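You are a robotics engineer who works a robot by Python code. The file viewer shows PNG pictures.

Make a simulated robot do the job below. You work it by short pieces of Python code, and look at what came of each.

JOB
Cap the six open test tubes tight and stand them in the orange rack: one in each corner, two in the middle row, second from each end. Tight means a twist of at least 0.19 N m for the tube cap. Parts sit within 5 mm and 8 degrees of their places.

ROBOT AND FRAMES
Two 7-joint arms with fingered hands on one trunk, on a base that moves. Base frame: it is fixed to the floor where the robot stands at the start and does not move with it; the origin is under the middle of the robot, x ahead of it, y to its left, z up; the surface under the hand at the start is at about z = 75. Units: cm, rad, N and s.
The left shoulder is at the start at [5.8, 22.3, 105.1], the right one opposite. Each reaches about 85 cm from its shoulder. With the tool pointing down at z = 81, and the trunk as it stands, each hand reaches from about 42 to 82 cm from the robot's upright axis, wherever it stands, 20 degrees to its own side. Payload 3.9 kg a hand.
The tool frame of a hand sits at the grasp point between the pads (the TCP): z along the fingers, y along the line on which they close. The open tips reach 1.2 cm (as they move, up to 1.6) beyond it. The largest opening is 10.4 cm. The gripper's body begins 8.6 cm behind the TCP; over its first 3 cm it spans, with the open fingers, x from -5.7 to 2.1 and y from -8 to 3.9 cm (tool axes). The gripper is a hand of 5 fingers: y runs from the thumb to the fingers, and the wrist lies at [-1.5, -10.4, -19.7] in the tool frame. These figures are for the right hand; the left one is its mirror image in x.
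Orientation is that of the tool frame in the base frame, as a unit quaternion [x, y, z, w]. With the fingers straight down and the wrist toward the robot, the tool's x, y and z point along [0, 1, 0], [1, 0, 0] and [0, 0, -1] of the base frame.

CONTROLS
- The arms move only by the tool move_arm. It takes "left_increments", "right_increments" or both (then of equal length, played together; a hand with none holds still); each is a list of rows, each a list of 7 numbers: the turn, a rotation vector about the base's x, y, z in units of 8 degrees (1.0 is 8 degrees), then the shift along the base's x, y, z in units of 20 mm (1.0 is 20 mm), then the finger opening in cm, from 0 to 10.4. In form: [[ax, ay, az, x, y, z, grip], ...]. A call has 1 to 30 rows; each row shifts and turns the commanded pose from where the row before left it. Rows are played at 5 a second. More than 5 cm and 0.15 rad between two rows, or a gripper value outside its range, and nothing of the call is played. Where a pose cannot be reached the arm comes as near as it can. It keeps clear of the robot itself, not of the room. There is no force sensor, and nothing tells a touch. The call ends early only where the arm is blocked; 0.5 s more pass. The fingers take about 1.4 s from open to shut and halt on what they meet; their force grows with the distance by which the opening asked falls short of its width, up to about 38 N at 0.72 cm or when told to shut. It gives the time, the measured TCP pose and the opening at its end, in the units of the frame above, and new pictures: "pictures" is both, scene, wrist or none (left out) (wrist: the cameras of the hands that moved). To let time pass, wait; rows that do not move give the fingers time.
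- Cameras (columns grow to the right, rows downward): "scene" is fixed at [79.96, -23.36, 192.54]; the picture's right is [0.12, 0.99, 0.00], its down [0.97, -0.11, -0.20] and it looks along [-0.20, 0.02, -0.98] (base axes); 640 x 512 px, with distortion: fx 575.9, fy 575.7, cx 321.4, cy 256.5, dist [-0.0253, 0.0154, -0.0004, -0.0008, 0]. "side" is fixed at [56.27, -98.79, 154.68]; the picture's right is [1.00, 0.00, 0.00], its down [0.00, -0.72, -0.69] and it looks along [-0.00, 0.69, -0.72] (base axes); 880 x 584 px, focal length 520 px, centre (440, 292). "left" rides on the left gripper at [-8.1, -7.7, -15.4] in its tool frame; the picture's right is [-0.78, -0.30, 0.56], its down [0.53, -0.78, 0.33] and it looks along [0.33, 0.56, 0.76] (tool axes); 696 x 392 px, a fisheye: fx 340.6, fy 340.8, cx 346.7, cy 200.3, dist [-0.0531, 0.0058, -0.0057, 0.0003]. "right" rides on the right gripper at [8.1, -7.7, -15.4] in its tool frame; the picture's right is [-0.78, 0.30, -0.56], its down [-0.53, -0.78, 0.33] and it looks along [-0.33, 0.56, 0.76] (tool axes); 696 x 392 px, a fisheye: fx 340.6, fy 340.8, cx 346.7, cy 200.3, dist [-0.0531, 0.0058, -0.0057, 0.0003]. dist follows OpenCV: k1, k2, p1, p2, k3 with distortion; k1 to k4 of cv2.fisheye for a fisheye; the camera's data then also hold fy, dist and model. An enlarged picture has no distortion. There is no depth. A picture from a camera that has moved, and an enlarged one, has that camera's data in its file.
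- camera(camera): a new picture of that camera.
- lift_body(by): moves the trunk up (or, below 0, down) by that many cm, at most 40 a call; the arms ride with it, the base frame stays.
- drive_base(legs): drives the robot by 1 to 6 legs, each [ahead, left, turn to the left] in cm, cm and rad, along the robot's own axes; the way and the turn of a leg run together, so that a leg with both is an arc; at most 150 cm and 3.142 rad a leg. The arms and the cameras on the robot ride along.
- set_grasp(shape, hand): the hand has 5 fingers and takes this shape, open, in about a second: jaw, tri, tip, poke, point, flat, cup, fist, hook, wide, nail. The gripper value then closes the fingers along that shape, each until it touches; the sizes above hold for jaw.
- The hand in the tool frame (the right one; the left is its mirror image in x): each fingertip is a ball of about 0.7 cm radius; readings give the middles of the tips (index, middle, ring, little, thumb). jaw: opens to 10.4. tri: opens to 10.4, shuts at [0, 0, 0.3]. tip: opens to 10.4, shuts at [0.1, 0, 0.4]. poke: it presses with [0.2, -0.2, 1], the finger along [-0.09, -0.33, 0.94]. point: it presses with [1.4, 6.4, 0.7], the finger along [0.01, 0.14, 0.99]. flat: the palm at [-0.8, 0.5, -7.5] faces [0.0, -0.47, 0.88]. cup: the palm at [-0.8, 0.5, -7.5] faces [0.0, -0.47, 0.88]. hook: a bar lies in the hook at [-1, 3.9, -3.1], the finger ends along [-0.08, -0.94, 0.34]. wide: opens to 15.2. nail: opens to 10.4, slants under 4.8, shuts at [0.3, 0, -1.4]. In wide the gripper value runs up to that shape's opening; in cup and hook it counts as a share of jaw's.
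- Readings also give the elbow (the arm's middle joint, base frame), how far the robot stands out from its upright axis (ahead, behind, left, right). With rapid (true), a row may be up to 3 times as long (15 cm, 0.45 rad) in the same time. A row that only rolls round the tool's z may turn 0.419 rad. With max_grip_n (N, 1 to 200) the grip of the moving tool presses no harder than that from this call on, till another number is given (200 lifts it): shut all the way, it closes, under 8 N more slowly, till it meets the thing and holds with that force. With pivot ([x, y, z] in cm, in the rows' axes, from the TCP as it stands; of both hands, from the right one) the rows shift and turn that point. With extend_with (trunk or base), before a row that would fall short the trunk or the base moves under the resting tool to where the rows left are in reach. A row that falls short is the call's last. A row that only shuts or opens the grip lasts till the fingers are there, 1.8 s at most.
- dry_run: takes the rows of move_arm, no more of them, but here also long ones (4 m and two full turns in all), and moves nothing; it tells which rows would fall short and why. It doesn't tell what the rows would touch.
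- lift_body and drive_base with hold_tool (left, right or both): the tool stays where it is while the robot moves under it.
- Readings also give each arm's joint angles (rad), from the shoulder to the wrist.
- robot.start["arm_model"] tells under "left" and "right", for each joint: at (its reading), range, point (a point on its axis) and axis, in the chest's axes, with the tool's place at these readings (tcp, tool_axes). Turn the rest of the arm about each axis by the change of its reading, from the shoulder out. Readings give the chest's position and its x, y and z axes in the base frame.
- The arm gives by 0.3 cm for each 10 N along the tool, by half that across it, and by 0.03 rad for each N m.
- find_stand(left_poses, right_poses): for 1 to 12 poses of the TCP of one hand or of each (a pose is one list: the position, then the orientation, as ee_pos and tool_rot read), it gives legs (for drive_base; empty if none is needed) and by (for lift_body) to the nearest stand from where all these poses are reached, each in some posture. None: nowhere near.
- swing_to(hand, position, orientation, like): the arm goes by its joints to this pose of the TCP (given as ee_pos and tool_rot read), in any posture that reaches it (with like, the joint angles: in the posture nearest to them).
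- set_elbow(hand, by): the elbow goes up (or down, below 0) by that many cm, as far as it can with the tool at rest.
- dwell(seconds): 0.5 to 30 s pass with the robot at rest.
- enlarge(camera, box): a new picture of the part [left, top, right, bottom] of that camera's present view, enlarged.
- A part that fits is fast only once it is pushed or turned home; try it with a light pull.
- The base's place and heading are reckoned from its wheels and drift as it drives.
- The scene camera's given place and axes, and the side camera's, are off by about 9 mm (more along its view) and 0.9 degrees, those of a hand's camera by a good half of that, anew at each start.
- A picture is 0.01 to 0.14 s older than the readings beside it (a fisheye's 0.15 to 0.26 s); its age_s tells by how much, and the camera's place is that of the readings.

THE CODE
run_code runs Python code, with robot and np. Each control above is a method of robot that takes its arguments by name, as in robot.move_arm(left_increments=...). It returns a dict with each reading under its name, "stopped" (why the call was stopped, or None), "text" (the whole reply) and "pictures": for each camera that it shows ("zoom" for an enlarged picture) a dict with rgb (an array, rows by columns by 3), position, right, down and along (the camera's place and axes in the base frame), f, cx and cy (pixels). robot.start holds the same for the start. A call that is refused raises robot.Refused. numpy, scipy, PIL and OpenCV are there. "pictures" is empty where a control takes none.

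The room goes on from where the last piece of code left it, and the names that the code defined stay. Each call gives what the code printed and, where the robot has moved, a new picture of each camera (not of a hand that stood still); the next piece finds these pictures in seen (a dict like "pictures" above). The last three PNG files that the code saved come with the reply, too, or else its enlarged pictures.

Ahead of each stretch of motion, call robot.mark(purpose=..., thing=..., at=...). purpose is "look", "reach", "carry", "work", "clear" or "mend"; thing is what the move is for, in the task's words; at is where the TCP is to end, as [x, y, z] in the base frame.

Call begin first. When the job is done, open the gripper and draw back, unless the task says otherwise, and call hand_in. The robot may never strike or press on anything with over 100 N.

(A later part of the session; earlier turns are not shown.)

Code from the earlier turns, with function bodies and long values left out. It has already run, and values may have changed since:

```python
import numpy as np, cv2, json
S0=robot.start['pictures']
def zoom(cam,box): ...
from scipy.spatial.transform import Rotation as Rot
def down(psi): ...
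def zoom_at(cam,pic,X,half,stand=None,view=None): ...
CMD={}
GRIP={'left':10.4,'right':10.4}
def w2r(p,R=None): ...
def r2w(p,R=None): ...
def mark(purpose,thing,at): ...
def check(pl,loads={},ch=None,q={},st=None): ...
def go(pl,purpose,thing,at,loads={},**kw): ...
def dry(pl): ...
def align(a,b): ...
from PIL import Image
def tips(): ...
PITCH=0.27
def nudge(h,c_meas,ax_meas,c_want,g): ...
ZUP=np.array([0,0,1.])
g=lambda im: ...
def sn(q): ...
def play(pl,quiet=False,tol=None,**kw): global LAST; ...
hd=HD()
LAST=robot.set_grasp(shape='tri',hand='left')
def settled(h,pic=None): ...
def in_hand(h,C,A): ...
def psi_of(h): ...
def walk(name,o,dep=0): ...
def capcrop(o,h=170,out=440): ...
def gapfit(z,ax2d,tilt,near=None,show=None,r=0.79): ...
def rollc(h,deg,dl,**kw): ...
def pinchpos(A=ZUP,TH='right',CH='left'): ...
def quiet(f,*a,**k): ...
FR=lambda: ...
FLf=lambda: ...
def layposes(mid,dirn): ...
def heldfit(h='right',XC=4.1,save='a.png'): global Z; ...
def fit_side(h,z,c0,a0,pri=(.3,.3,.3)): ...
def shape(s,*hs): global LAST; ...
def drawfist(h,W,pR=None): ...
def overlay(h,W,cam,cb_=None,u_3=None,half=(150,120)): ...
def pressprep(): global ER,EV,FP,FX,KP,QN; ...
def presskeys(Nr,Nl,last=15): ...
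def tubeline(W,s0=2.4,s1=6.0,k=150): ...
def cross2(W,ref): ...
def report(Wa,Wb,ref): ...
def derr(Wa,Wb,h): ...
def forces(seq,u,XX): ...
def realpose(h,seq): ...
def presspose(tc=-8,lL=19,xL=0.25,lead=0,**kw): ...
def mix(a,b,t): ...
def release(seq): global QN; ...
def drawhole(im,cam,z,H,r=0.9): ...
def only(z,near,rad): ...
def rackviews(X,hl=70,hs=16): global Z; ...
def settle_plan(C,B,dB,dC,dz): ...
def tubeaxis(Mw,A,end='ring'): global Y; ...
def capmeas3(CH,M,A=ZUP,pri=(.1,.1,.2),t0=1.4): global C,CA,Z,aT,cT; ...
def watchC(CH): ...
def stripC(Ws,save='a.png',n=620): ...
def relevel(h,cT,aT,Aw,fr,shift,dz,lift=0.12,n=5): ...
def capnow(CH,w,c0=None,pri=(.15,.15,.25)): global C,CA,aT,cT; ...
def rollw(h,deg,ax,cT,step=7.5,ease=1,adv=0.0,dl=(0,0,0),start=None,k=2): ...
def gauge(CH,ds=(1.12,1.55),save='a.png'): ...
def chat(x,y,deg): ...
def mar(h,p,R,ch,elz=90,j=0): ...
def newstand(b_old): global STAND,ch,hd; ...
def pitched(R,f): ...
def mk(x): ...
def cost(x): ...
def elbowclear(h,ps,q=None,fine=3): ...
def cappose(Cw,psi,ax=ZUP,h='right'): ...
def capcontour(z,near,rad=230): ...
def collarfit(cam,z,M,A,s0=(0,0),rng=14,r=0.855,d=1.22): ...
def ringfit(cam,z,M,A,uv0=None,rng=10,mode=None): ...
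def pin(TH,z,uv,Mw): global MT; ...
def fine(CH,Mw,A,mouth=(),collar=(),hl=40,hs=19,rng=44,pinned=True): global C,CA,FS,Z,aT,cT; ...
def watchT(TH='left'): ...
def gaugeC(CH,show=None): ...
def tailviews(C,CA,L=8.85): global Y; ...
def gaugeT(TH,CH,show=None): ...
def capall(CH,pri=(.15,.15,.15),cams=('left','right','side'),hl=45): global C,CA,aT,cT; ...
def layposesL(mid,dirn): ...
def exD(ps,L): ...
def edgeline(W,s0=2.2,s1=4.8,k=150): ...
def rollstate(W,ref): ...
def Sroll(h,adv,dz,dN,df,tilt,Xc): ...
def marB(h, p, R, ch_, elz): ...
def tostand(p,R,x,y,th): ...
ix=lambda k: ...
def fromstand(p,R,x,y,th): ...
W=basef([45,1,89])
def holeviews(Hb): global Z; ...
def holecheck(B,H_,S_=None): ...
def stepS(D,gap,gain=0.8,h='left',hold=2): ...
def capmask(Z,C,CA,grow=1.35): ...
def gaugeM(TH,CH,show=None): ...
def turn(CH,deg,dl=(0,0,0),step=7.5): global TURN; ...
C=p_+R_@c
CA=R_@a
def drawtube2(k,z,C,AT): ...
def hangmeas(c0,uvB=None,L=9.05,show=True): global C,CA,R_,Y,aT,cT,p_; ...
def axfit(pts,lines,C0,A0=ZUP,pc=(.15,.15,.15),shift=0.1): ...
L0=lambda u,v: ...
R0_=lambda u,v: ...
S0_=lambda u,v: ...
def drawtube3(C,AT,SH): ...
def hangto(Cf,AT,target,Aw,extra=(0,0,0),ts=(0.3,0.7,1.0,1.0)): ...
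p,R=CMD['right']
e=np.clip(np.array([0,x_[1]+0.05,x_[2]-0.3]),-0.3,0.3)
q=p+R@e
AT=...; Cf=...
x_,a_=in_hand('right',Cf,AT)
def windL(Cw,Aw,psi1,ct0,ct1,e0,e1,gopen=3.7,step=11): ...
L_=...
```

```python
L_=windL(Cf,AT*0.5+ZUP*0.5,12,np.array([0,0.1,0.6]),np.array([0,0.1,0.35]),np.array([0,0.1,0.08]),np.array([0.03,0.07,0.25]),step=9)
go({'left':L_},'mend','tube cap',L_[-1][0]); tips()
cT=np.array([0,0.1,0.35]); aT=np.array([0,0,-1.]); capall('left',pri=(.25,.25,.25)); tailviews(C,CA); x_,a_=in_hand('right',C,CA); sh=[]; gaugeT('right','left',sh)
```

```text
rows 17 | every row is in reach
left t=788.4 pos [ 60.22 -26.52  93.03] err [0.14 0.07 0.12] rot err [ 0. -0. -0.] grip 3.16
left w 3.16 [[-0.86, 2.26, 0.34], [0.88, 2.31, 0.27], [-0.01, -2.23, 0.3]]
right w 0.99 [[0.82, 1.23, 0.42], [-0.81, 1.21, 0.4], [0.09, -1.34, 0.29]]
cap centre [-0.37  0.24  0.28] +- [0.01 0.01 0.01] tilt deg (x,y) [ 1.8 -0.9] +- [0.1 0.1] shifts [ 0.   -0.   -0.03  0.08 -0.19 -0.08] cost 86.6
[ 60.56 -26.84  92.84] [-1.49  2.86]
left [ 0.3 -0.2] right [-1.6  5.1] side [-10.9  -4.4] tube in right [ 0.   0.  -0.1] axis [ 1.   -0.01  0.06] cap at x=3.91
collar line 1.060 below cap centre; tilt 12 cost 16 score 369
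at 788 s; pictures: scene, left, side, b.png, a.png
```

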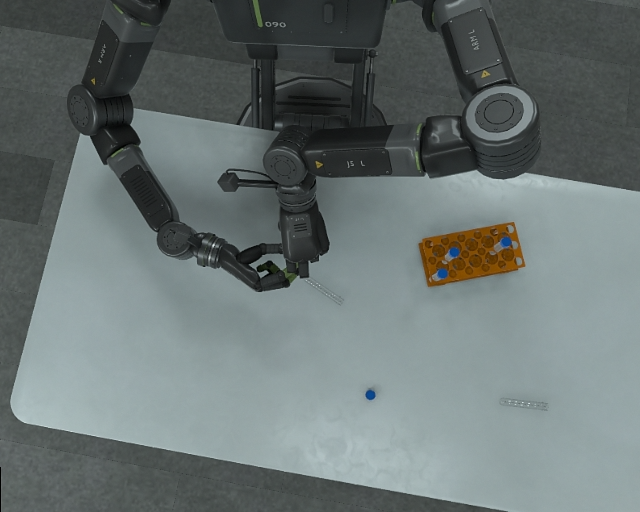

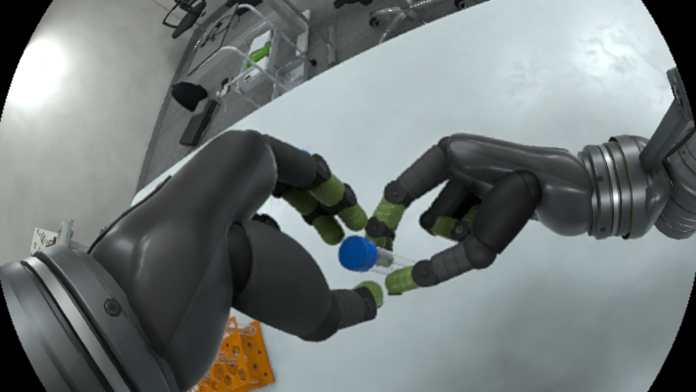

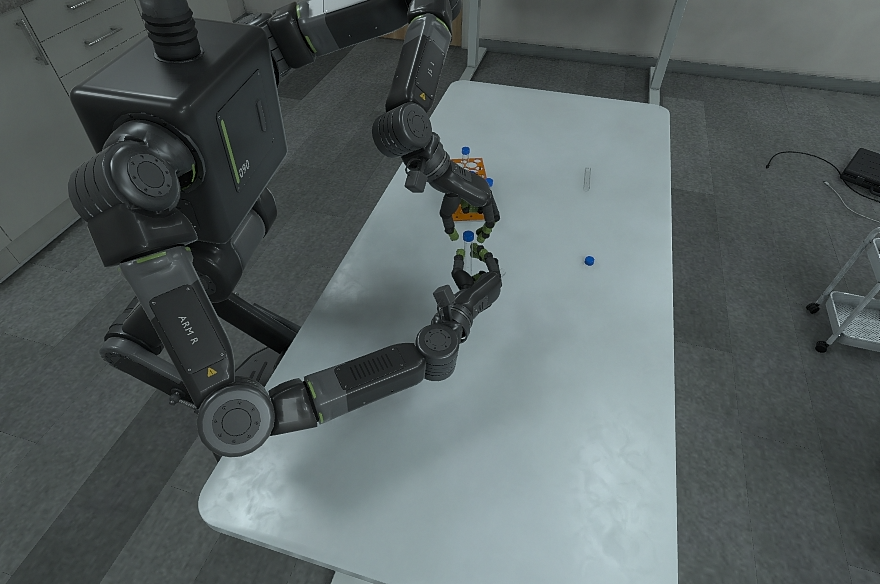

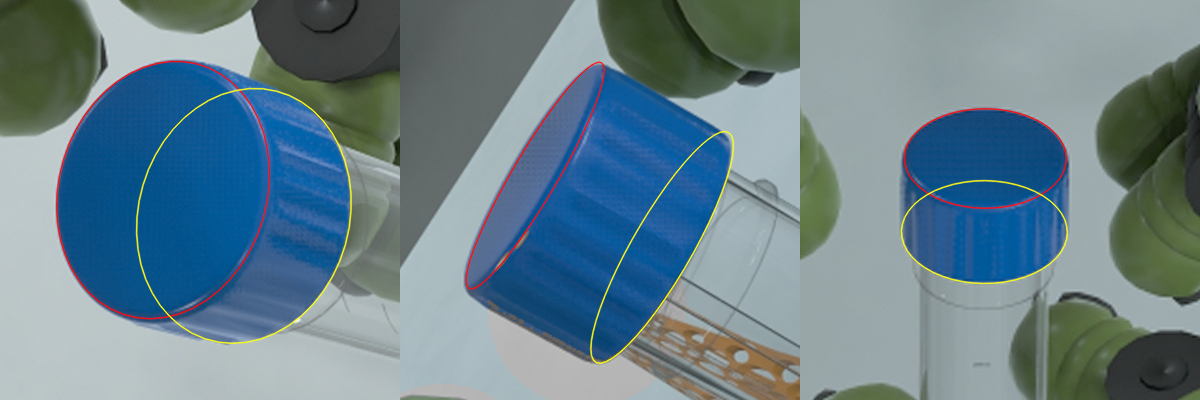

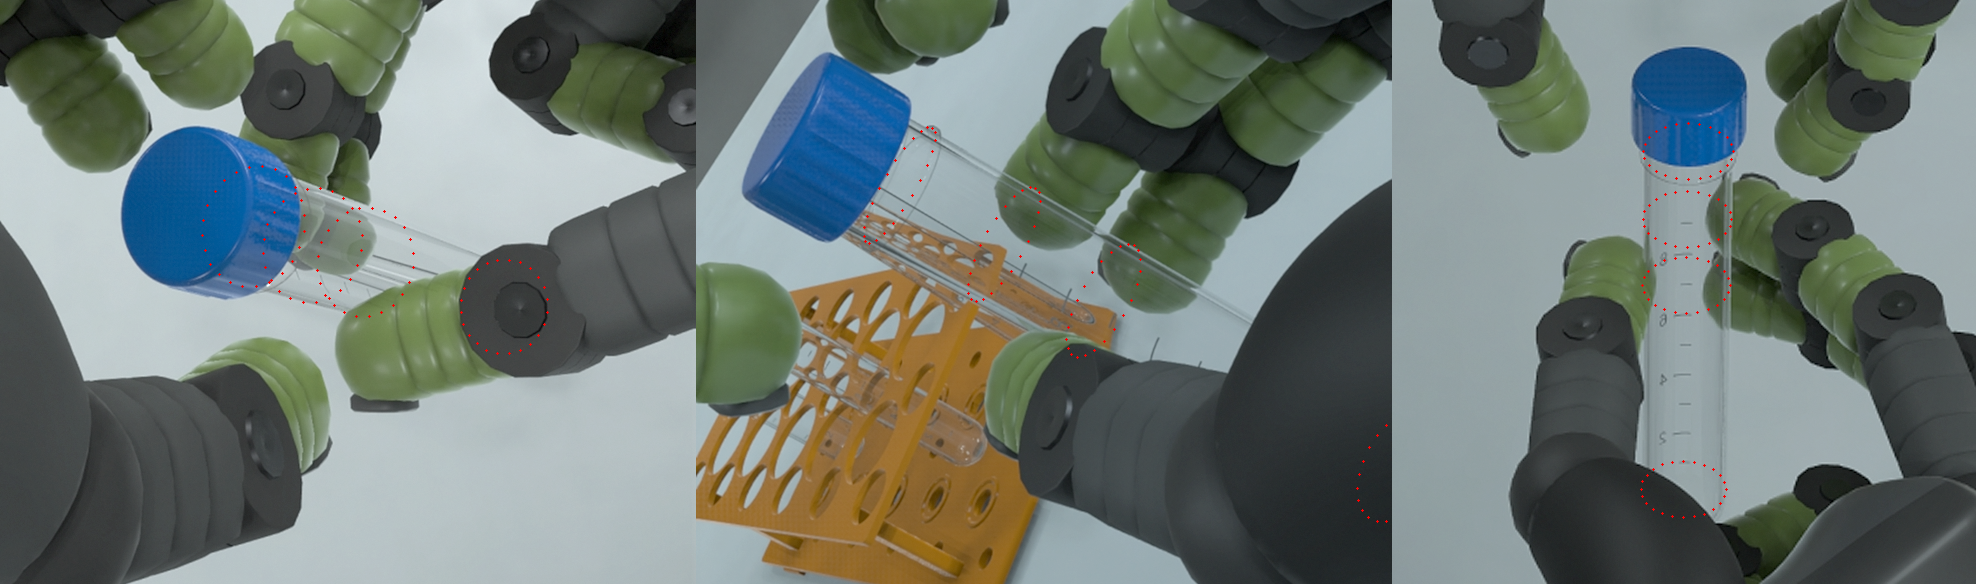

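```python
AX=np.array([np.radians(-1.2),np.radians(2.8),1]); AX/=np.linalg.norm(AX); p_,R_=settled('left')
CT=np.array([0.04,0.02,0.36]); wp=nudge('left',cT,R_.T@-AX,CT,2.5); p,R=CMD['left']; print(wp[0]-p,np.degrees(Rot.from_matrix(wp[1]@R.T).as_rotvec()))
mark('reach','tube cap',wp[0]); play({'left':[(p,R,3.1),((p+wp[0])/2,mix((p,R,0),wp,0.5)[1],2.9),(wp[0],wp[1],2.7),(wp[0],wp[1],2.5)]})
cT=CT.copy(); capall('left',pri=(.2,.2,.2))
def tubeR():
    """collar and edges of the held tube in the raw right camera"""
    return zoom('right',[280,195,380,295])
T0=tubeR(); Image.fromarray(g(T0['rgb'])).save('a.png')
```

```text
[ 0.23 -0.39  0.09] [-1.65 -0.65  0.  ]
left t=789.8 pos [ 60.4  -26.94  93.05] err [0.09 0.03 0.06] rot err [ 0.01 -0.   -0.  ] grip 2.64
cap centre [0.22 0.07 0.2 ] +- [0.01 0.01 0.02] tilt deg (x,y) [2.6 1.4] +- [0.1 0.2] shifts [ 0.   -0.    0.03  0.16 -0.18 -0.  ] cost 66.0
[ 60.61 -26.81  92.97] [0.02 5.35]
at 790 s; pictures: scene, left, side, b.png, a.png
```

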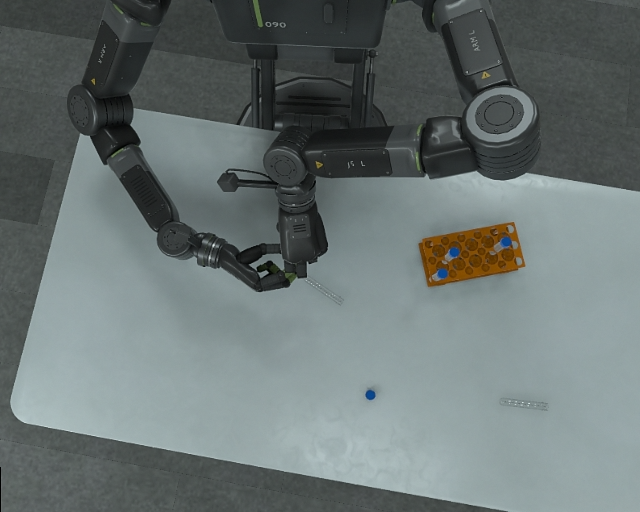

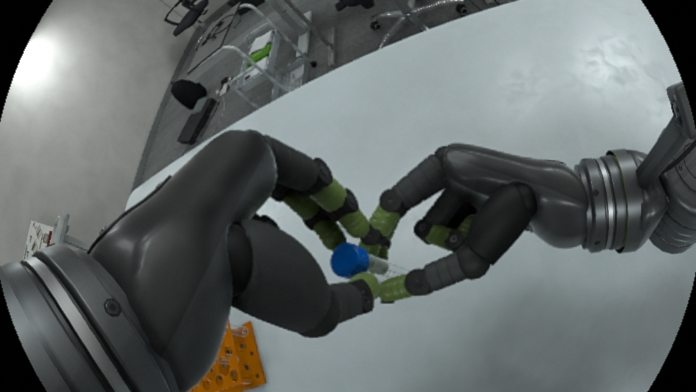

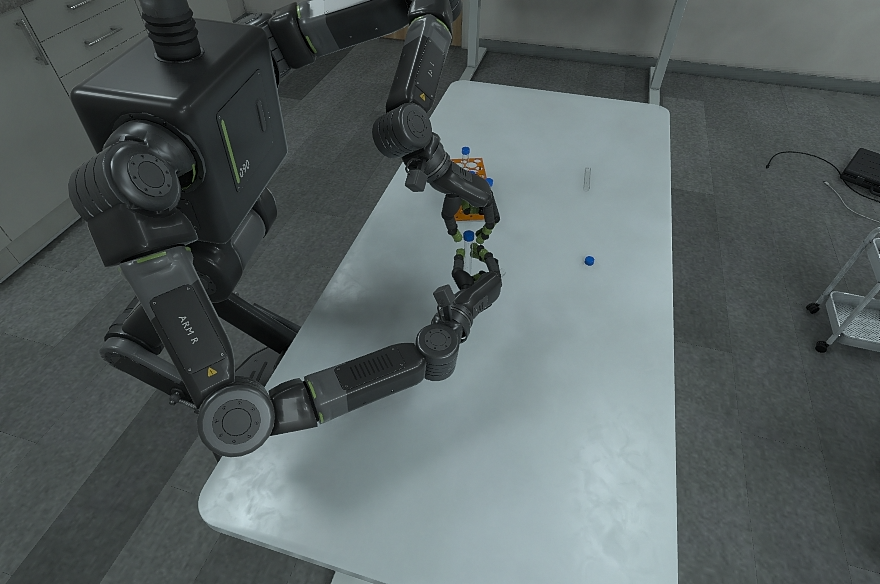

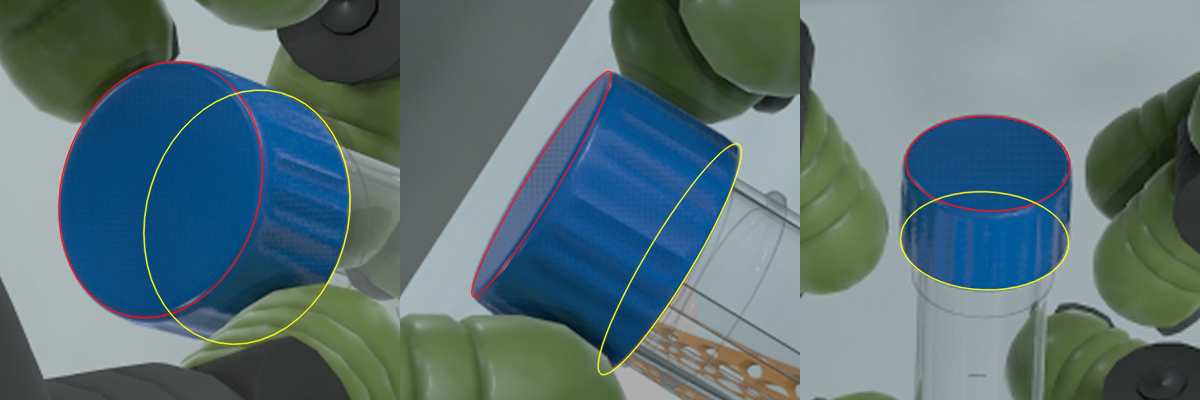

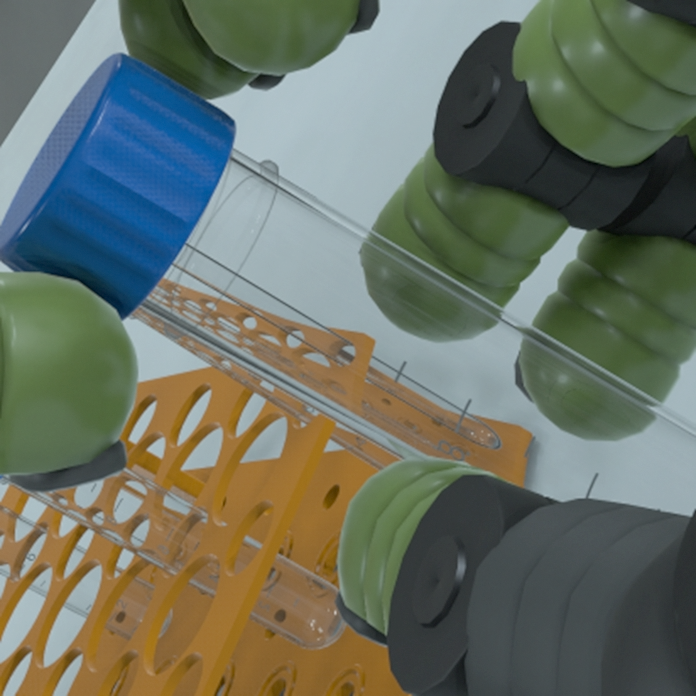

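```python
p,R=CMD['left']; q=p+R@np.array([0.15,0.04,-0.1]); mark('reach','tube cap',q); play({'left':[(p,R,2.5),(q,R,2.3),(q,R,0.0)]},max_grip_n=8); tips()
cT=np.array([0.05,0.02,0.3]); capall('left',pri=(.15,.15,.15)); T1=tubeR(); tailviews(C,CA); x_,a_=in_hand('right',C,CA)
Image.fromarray(np.hstack([g(T0['rgb']),g(T1['rgb'])])).save('c.png')
```

```text
left t=791.1 pos [ 60.37 -26.83  93.19] err [ 0.03 -0.01  0.1 ] rot err [ 0.01 -0.   -0.  ] grip 1.50
left w 1.50 [[-0.95, 0.93, 0.45], [0.88, 1.65, 0.31], [0.02, -1.91, 0.32]]
right w 0.94 [[0.82, 1.23, 0.42], [-0.91, 1.2, 0.4], [0.09, -1.34, 0.29]]
cap centre [ 0.08 -0.05  0.33] +- [0.01 0.01 0.02] tilt deg (x,y) [1.3 0.5] +- [0.1 0.2] shifts [-0.   -0.   -0.01  0.18 -0.29 -0.05] cost 25.5
[ 60.61 -26.76  92.92] [-0.98  3.93]
left [ 0.1 -0.6] right [-0.  12.2] side [-16.5  -2.5] tube in right [ 0.    0.01 -0.13] axis [1.   0.   0.07] cap at x=3.99
at 791 s; pictures: scene, left, side, b.png, a.png, c.png
```

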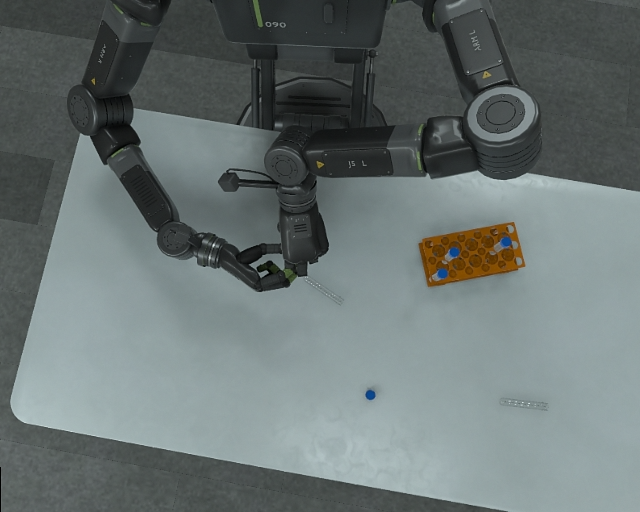

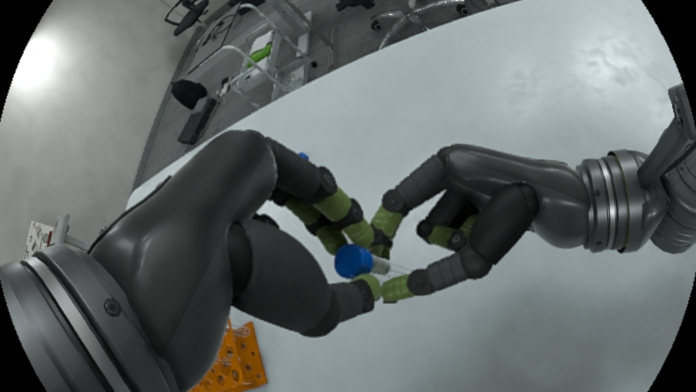

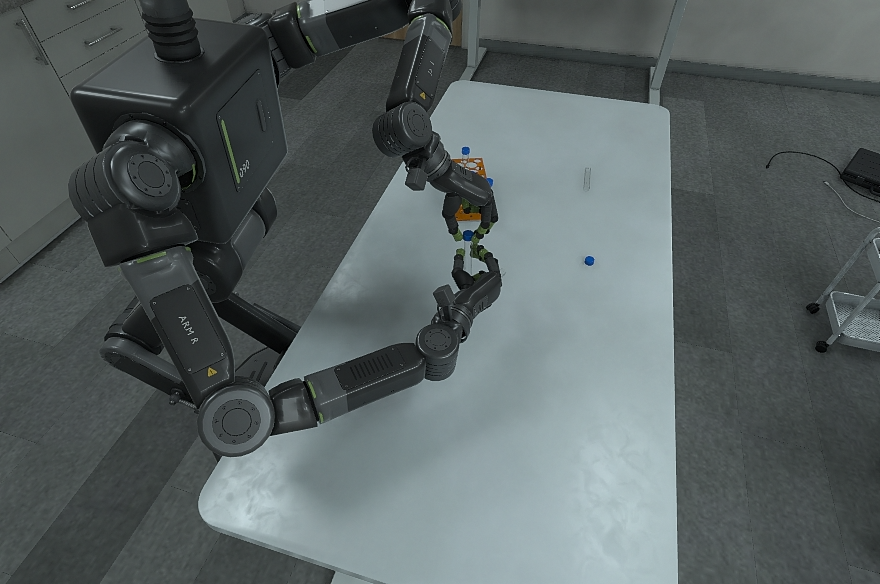

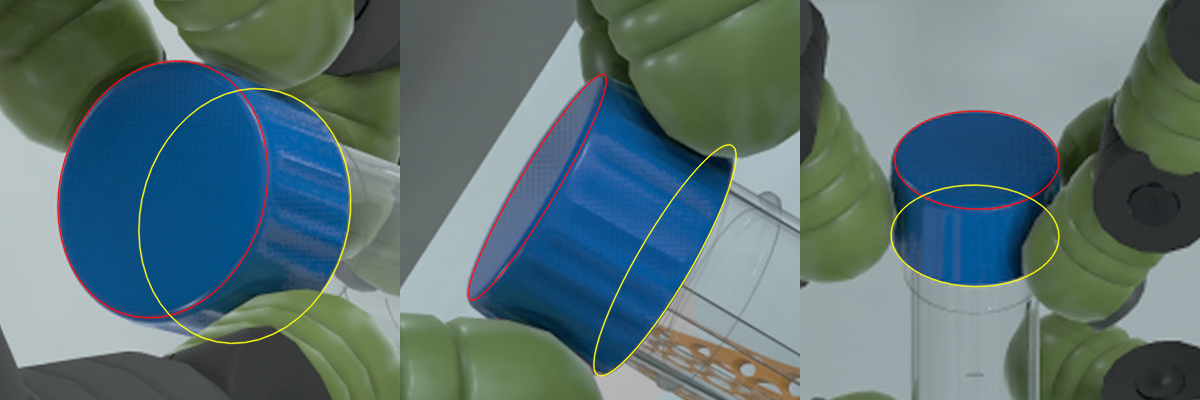

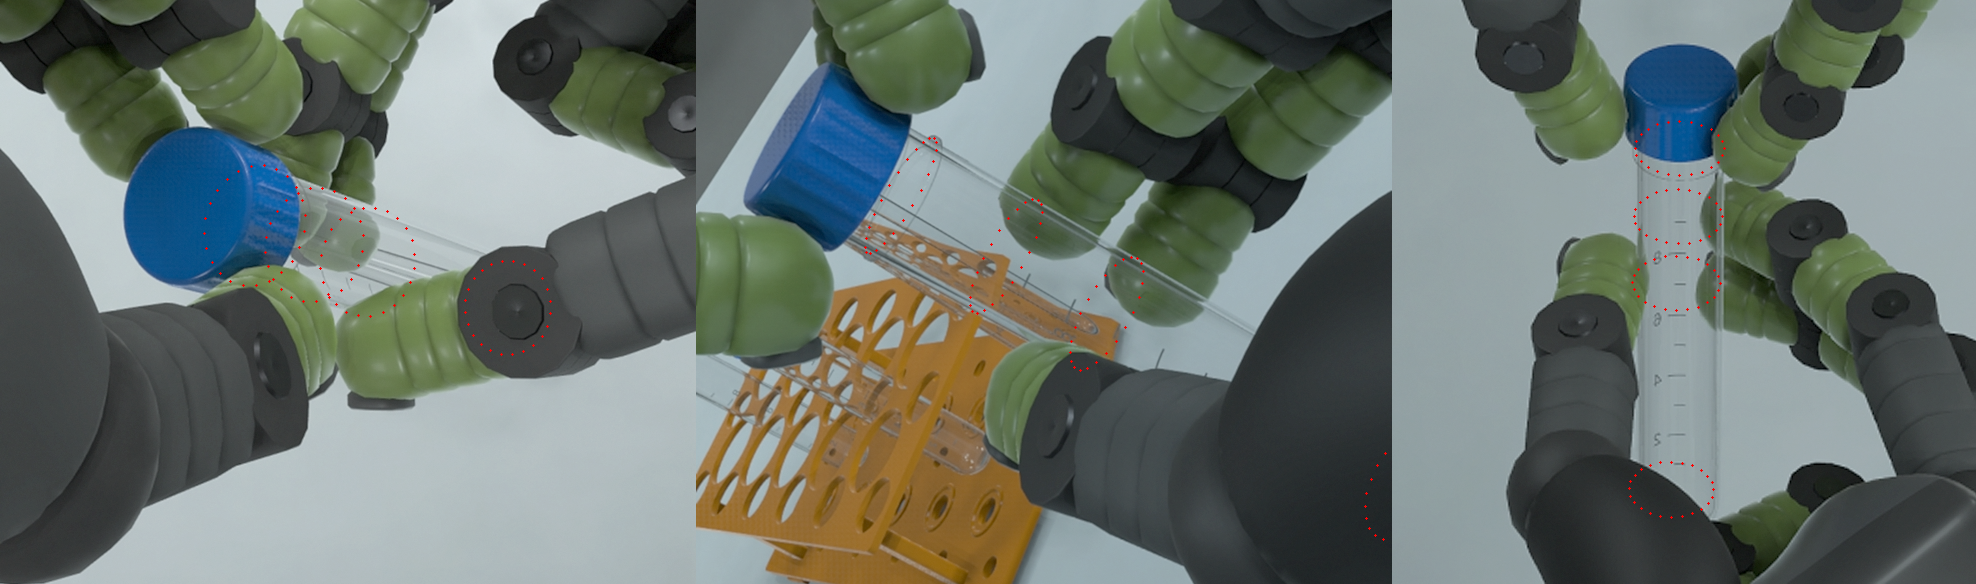

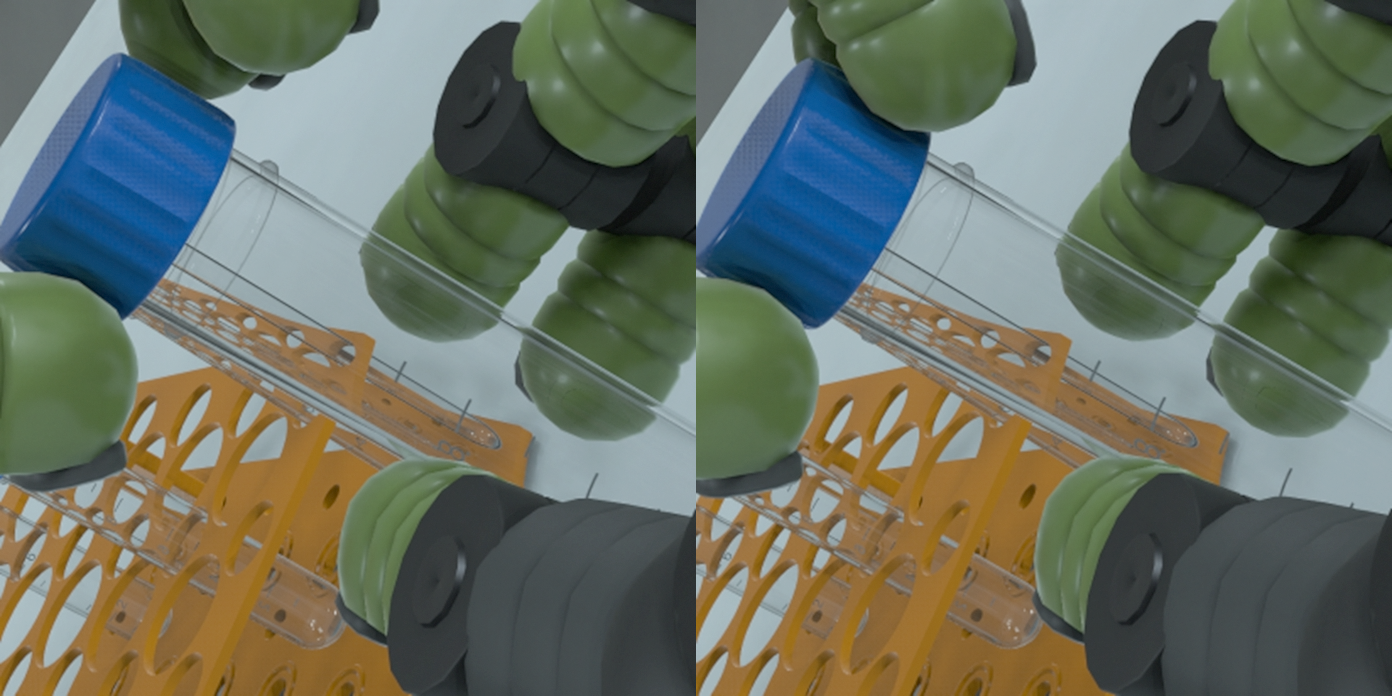

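```python
pr_,Rr_=settled('right'); At=np.array([np.radians(-1.2),np.radians(3.6),1]); At/=np.linalg.norm(At); rv=Rot.from_matrix(align(At,Rr_[:,0])).as_rotvec(); print(np.degrees(rv))
p,R=CMD['left']; Cc_=p+R@cT; L_=[(p,R,0.0),(p,R,0.0)]
for t in(0.3,0.75,1.0,1.0): Qt=Rot.from_rotvec(rv*t).as_matrix(); L_.append((Cc_+Qt@(p-Cc_)+Rr_[:,2]*0.05*t,Qt@R,0.0))
pr0,Rr0=CMD['right']; mark('mend','test tube',pr0); play({'left':L_,'right':[(pr0,Rr0,0.0)]+[(pr0,Rr0,2.3)]*(len(L_)-1)}); tips()
capall('left',pri=(.1,.1,.1)); T2=tubeR(); tailviews(C,CA); x_,a_=in_hand('right',C,CA); Image.fromarray(np.hstack([g(T1['rgb']),g(T2['rgb'])])).save('c.png')
```

```text
[3.68 1.09 0.01]
left t=793.5 pos [ 60.53 -26.67  93.14] err [0.19 0.12 0.06] rot err [ 0.  0. -0.] grip 1.19
right t=793.5 pos [ 60.34 -26.84  88.91] err [-0.09  0.07 -0.09] rot err [ 0. -0.  0.] grip 2.07
left w 1.19 [[-0.91, 0.82, 0.47], [0.92, 1.32, 0.3], [0.04, -1.63, 0.3]]
right w 2.07 [[0.84, 1.89, 0.34], [-0.92, 1.84, 0.44], [0.04, -1.9, 0.27]]
cap centre [ 0.18 -0.03  0.35] +- [0.01 0.01 0.02] tilt deg (x,y) [0.5 0.9] +- [0.1 0.3] shifts [-0.    0.    0.07  0.08 -0.14 -0.09] cost 12.2
[ 60.53 -26.69  92.94] [ 0.81 -0.28]
left [ 0.1 -0.5] right [5.9 4.8] side [-7.9 -5.4] tube in right [ 0.   -0.11  0.27] axis [ 1.    0.01 -0.01] cap at x=4.01
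at 793 s; pictures: scene, right, left, side, b.png, a.png, c.png
```

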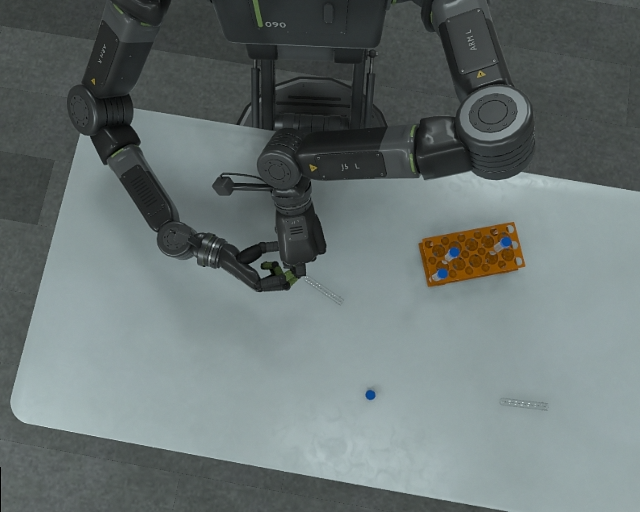

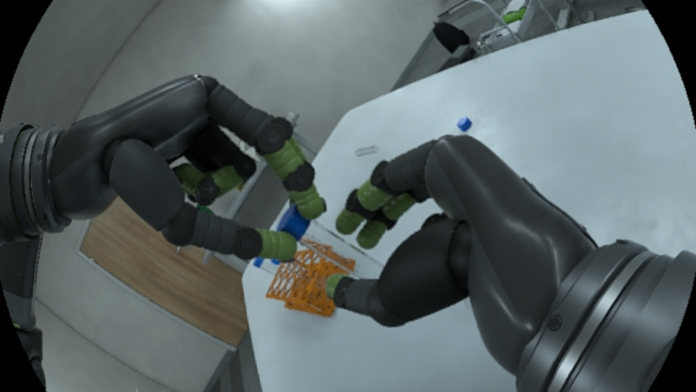

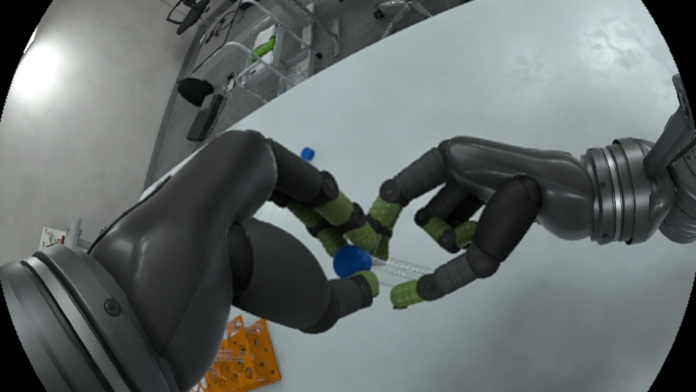

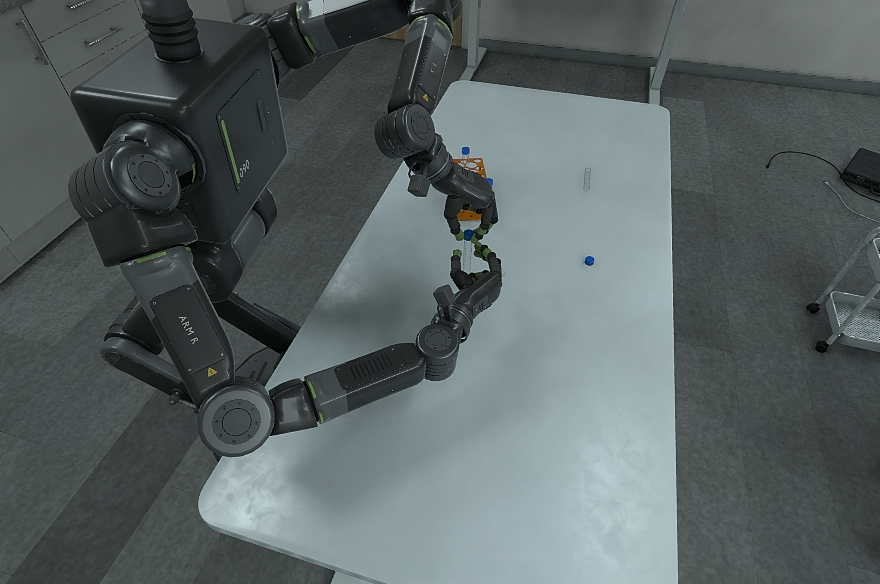

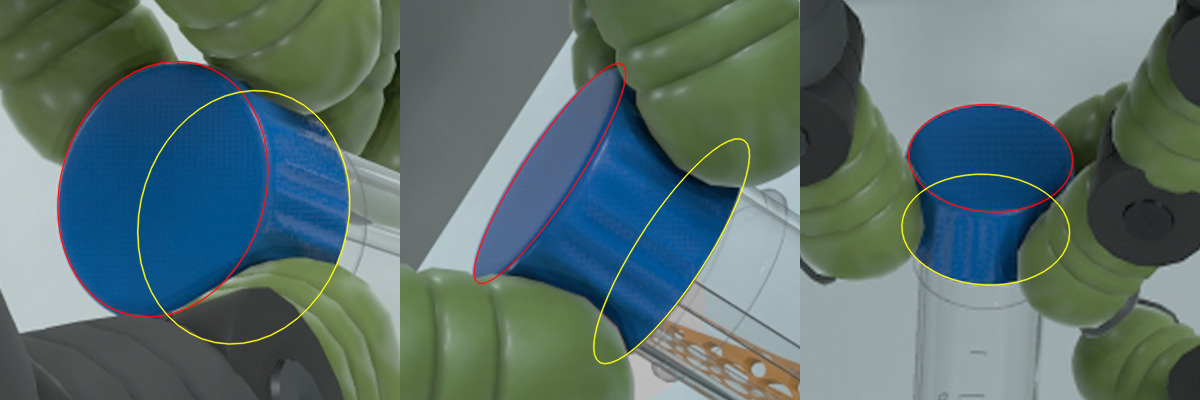

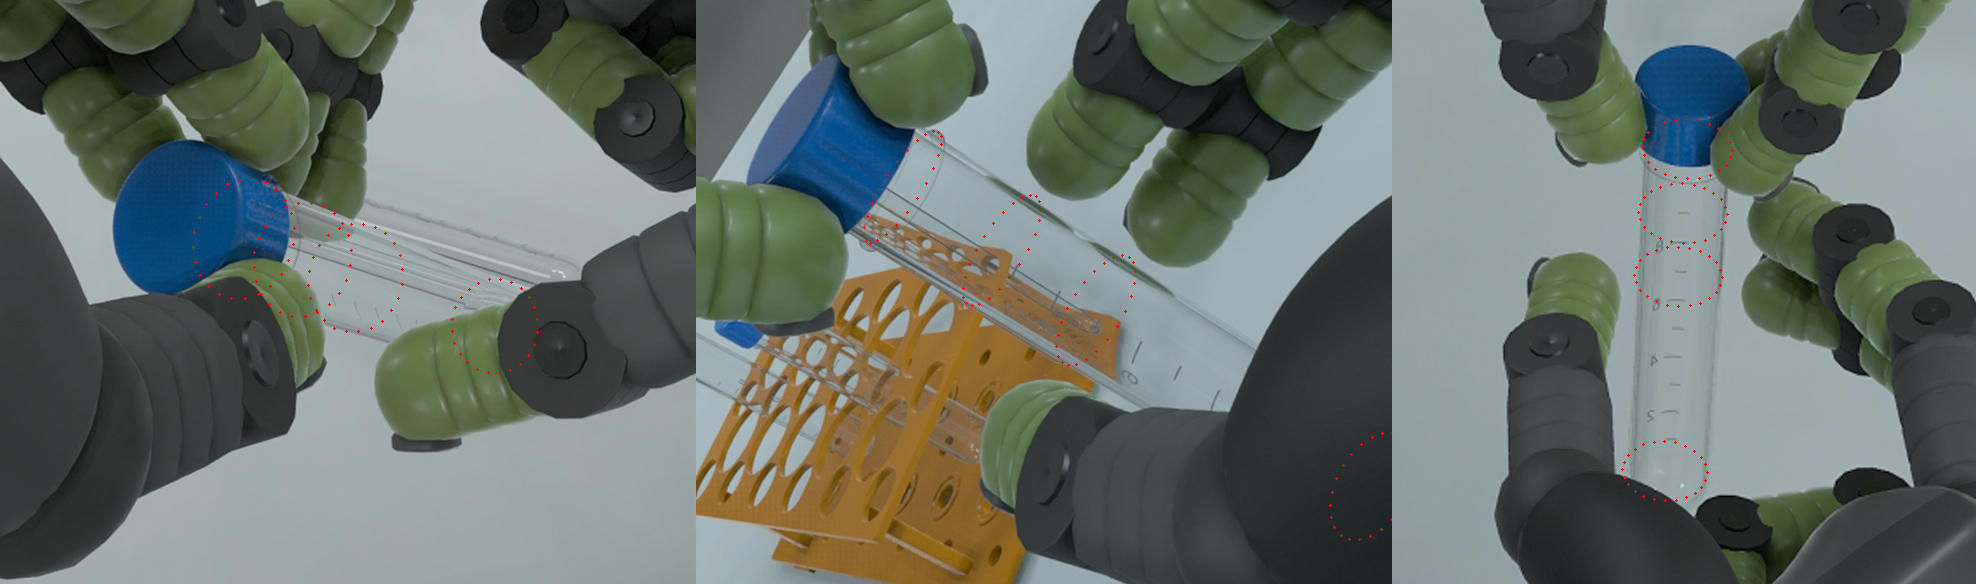

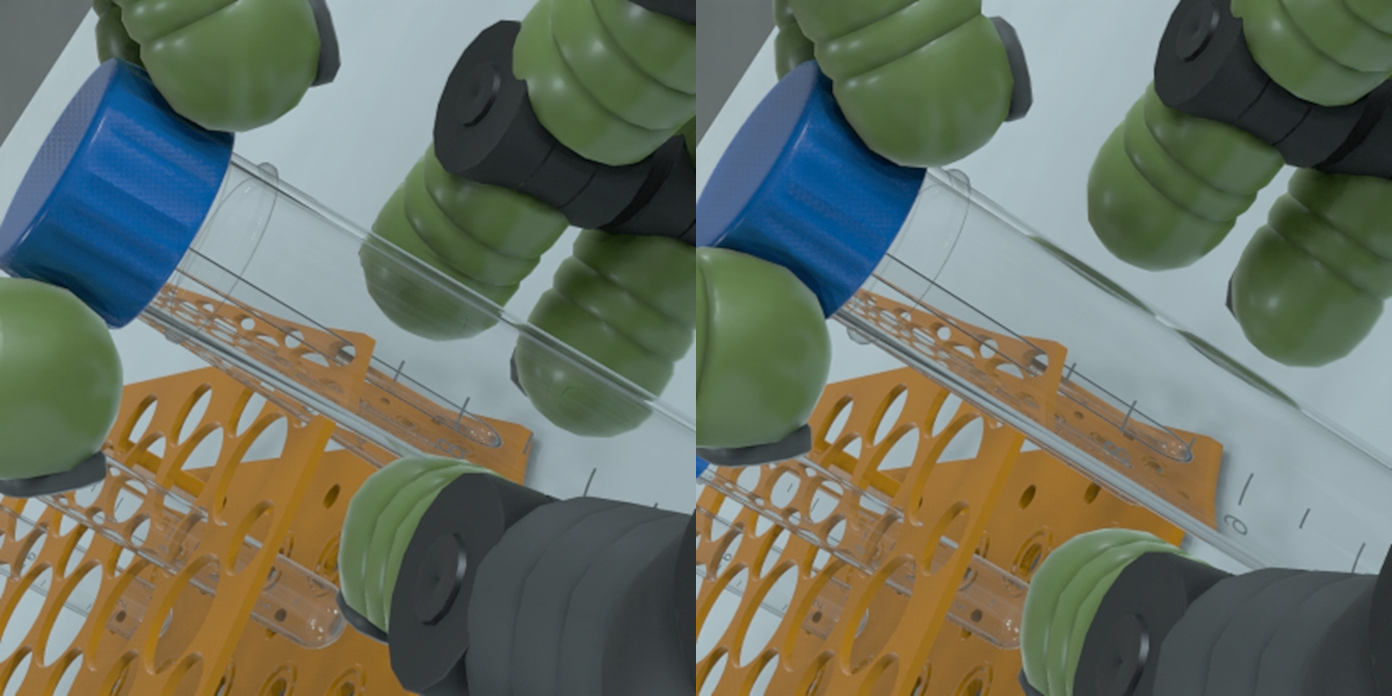

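```python
pr0,Rr0=CMD['right']; q=pr0+Rr0@[0,-0.03,-0.03]; mark('reach','test tube',q); play({'right':[(pr0,Rr0,2.3),(q,Rr0,2.3),(q,Rr0,0.0)]},max_grip_n=7); tips()
AX=np.array([np.radians(0.4),np.radians(-0.3),1]); AX/=np.linalg.norm(AX); cT=np.array([0.15,-0.03,0.35]); TURN=0
def snap():
    o={'R':tubeR(),'side':zoom_at('side',S0['side'],r2w(W)+ZUP*1.0+[0,-0.3,0],26),'L':zoom('left',[320,200,450,330]),'rd':LAST,'cmd':dict(CMD)}; return o
def snapshow(Ss):
    n=620; rs=lambda im:cv2.resize(g(im),(n,n),interpolation=cv2.INTER_AREA)
    Image.fromarray(np.vstack([np.hstack([rs(s['R']['rgb']),rs(s['side']['rgb'][:,148:732]),rs(s['L']['rgb'])]) for s in Ss])).save('a.png')
def turn2(deg,dl=(0,0,0),step=6.5):
    global TURN
    pl={'left':rollw('left',deg,AX,cT,adv=PITCH*deg/360,dl=dl,step=step,k=1)}; go(pl,'work','tube cap',pl['left'][-1][0]); tips(); TURN+=deg
    SS.append(snap()); snapshow(SS[-2:]); print('turned',TURN,'psi',psi_of('left'),'left err',(settled('left')[0]-r2w(CMD['left'][0])).round(2))
SS=[snap()]; print((settled('left')[0]-r2w(CMD['left'][0])).round(2)); turn2(40)
```

```text
right t=794.9 pos [ 60.34 -26.84  88.92] err [-0.07  0.1  -0.08] rot err [ 0. -0.  0.] grip 1.05
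left w 1.19 [[-0.91, 0.82, 0.47], [0.92, 1.32, 0.3], [0.04, -1.63, 0.3]]
right w 1.05 [[0.83, 1.12, 0.39], [-0.9, 1.17, 0.44], [-0.02, -1.47, 0.31]]
[0.   0.02 0.2 ]
rows 8 | every row is in reach
left t=797.1 pos [ 60.3  -26.8   93.14] err [ 0.07 -0.02  0.09] rot err [ 0. -0.  0.] grip 1.19
left w 1.19 [[-0.91, 0.82, 0.47], [0.92, 1.32, 0.3], [-0.07, -1.63, 0.31]]
right w 0.94 [[0.83, 1.12, 0.39], [-0.9, 1.17, 0.44], [-0.02, -1.47, 0.31]]
turned 40 psi -27.999025272249042 left err [0.01 0.08 0.19]
at 797 s; pictures: scene, right, left, side, a.png
```

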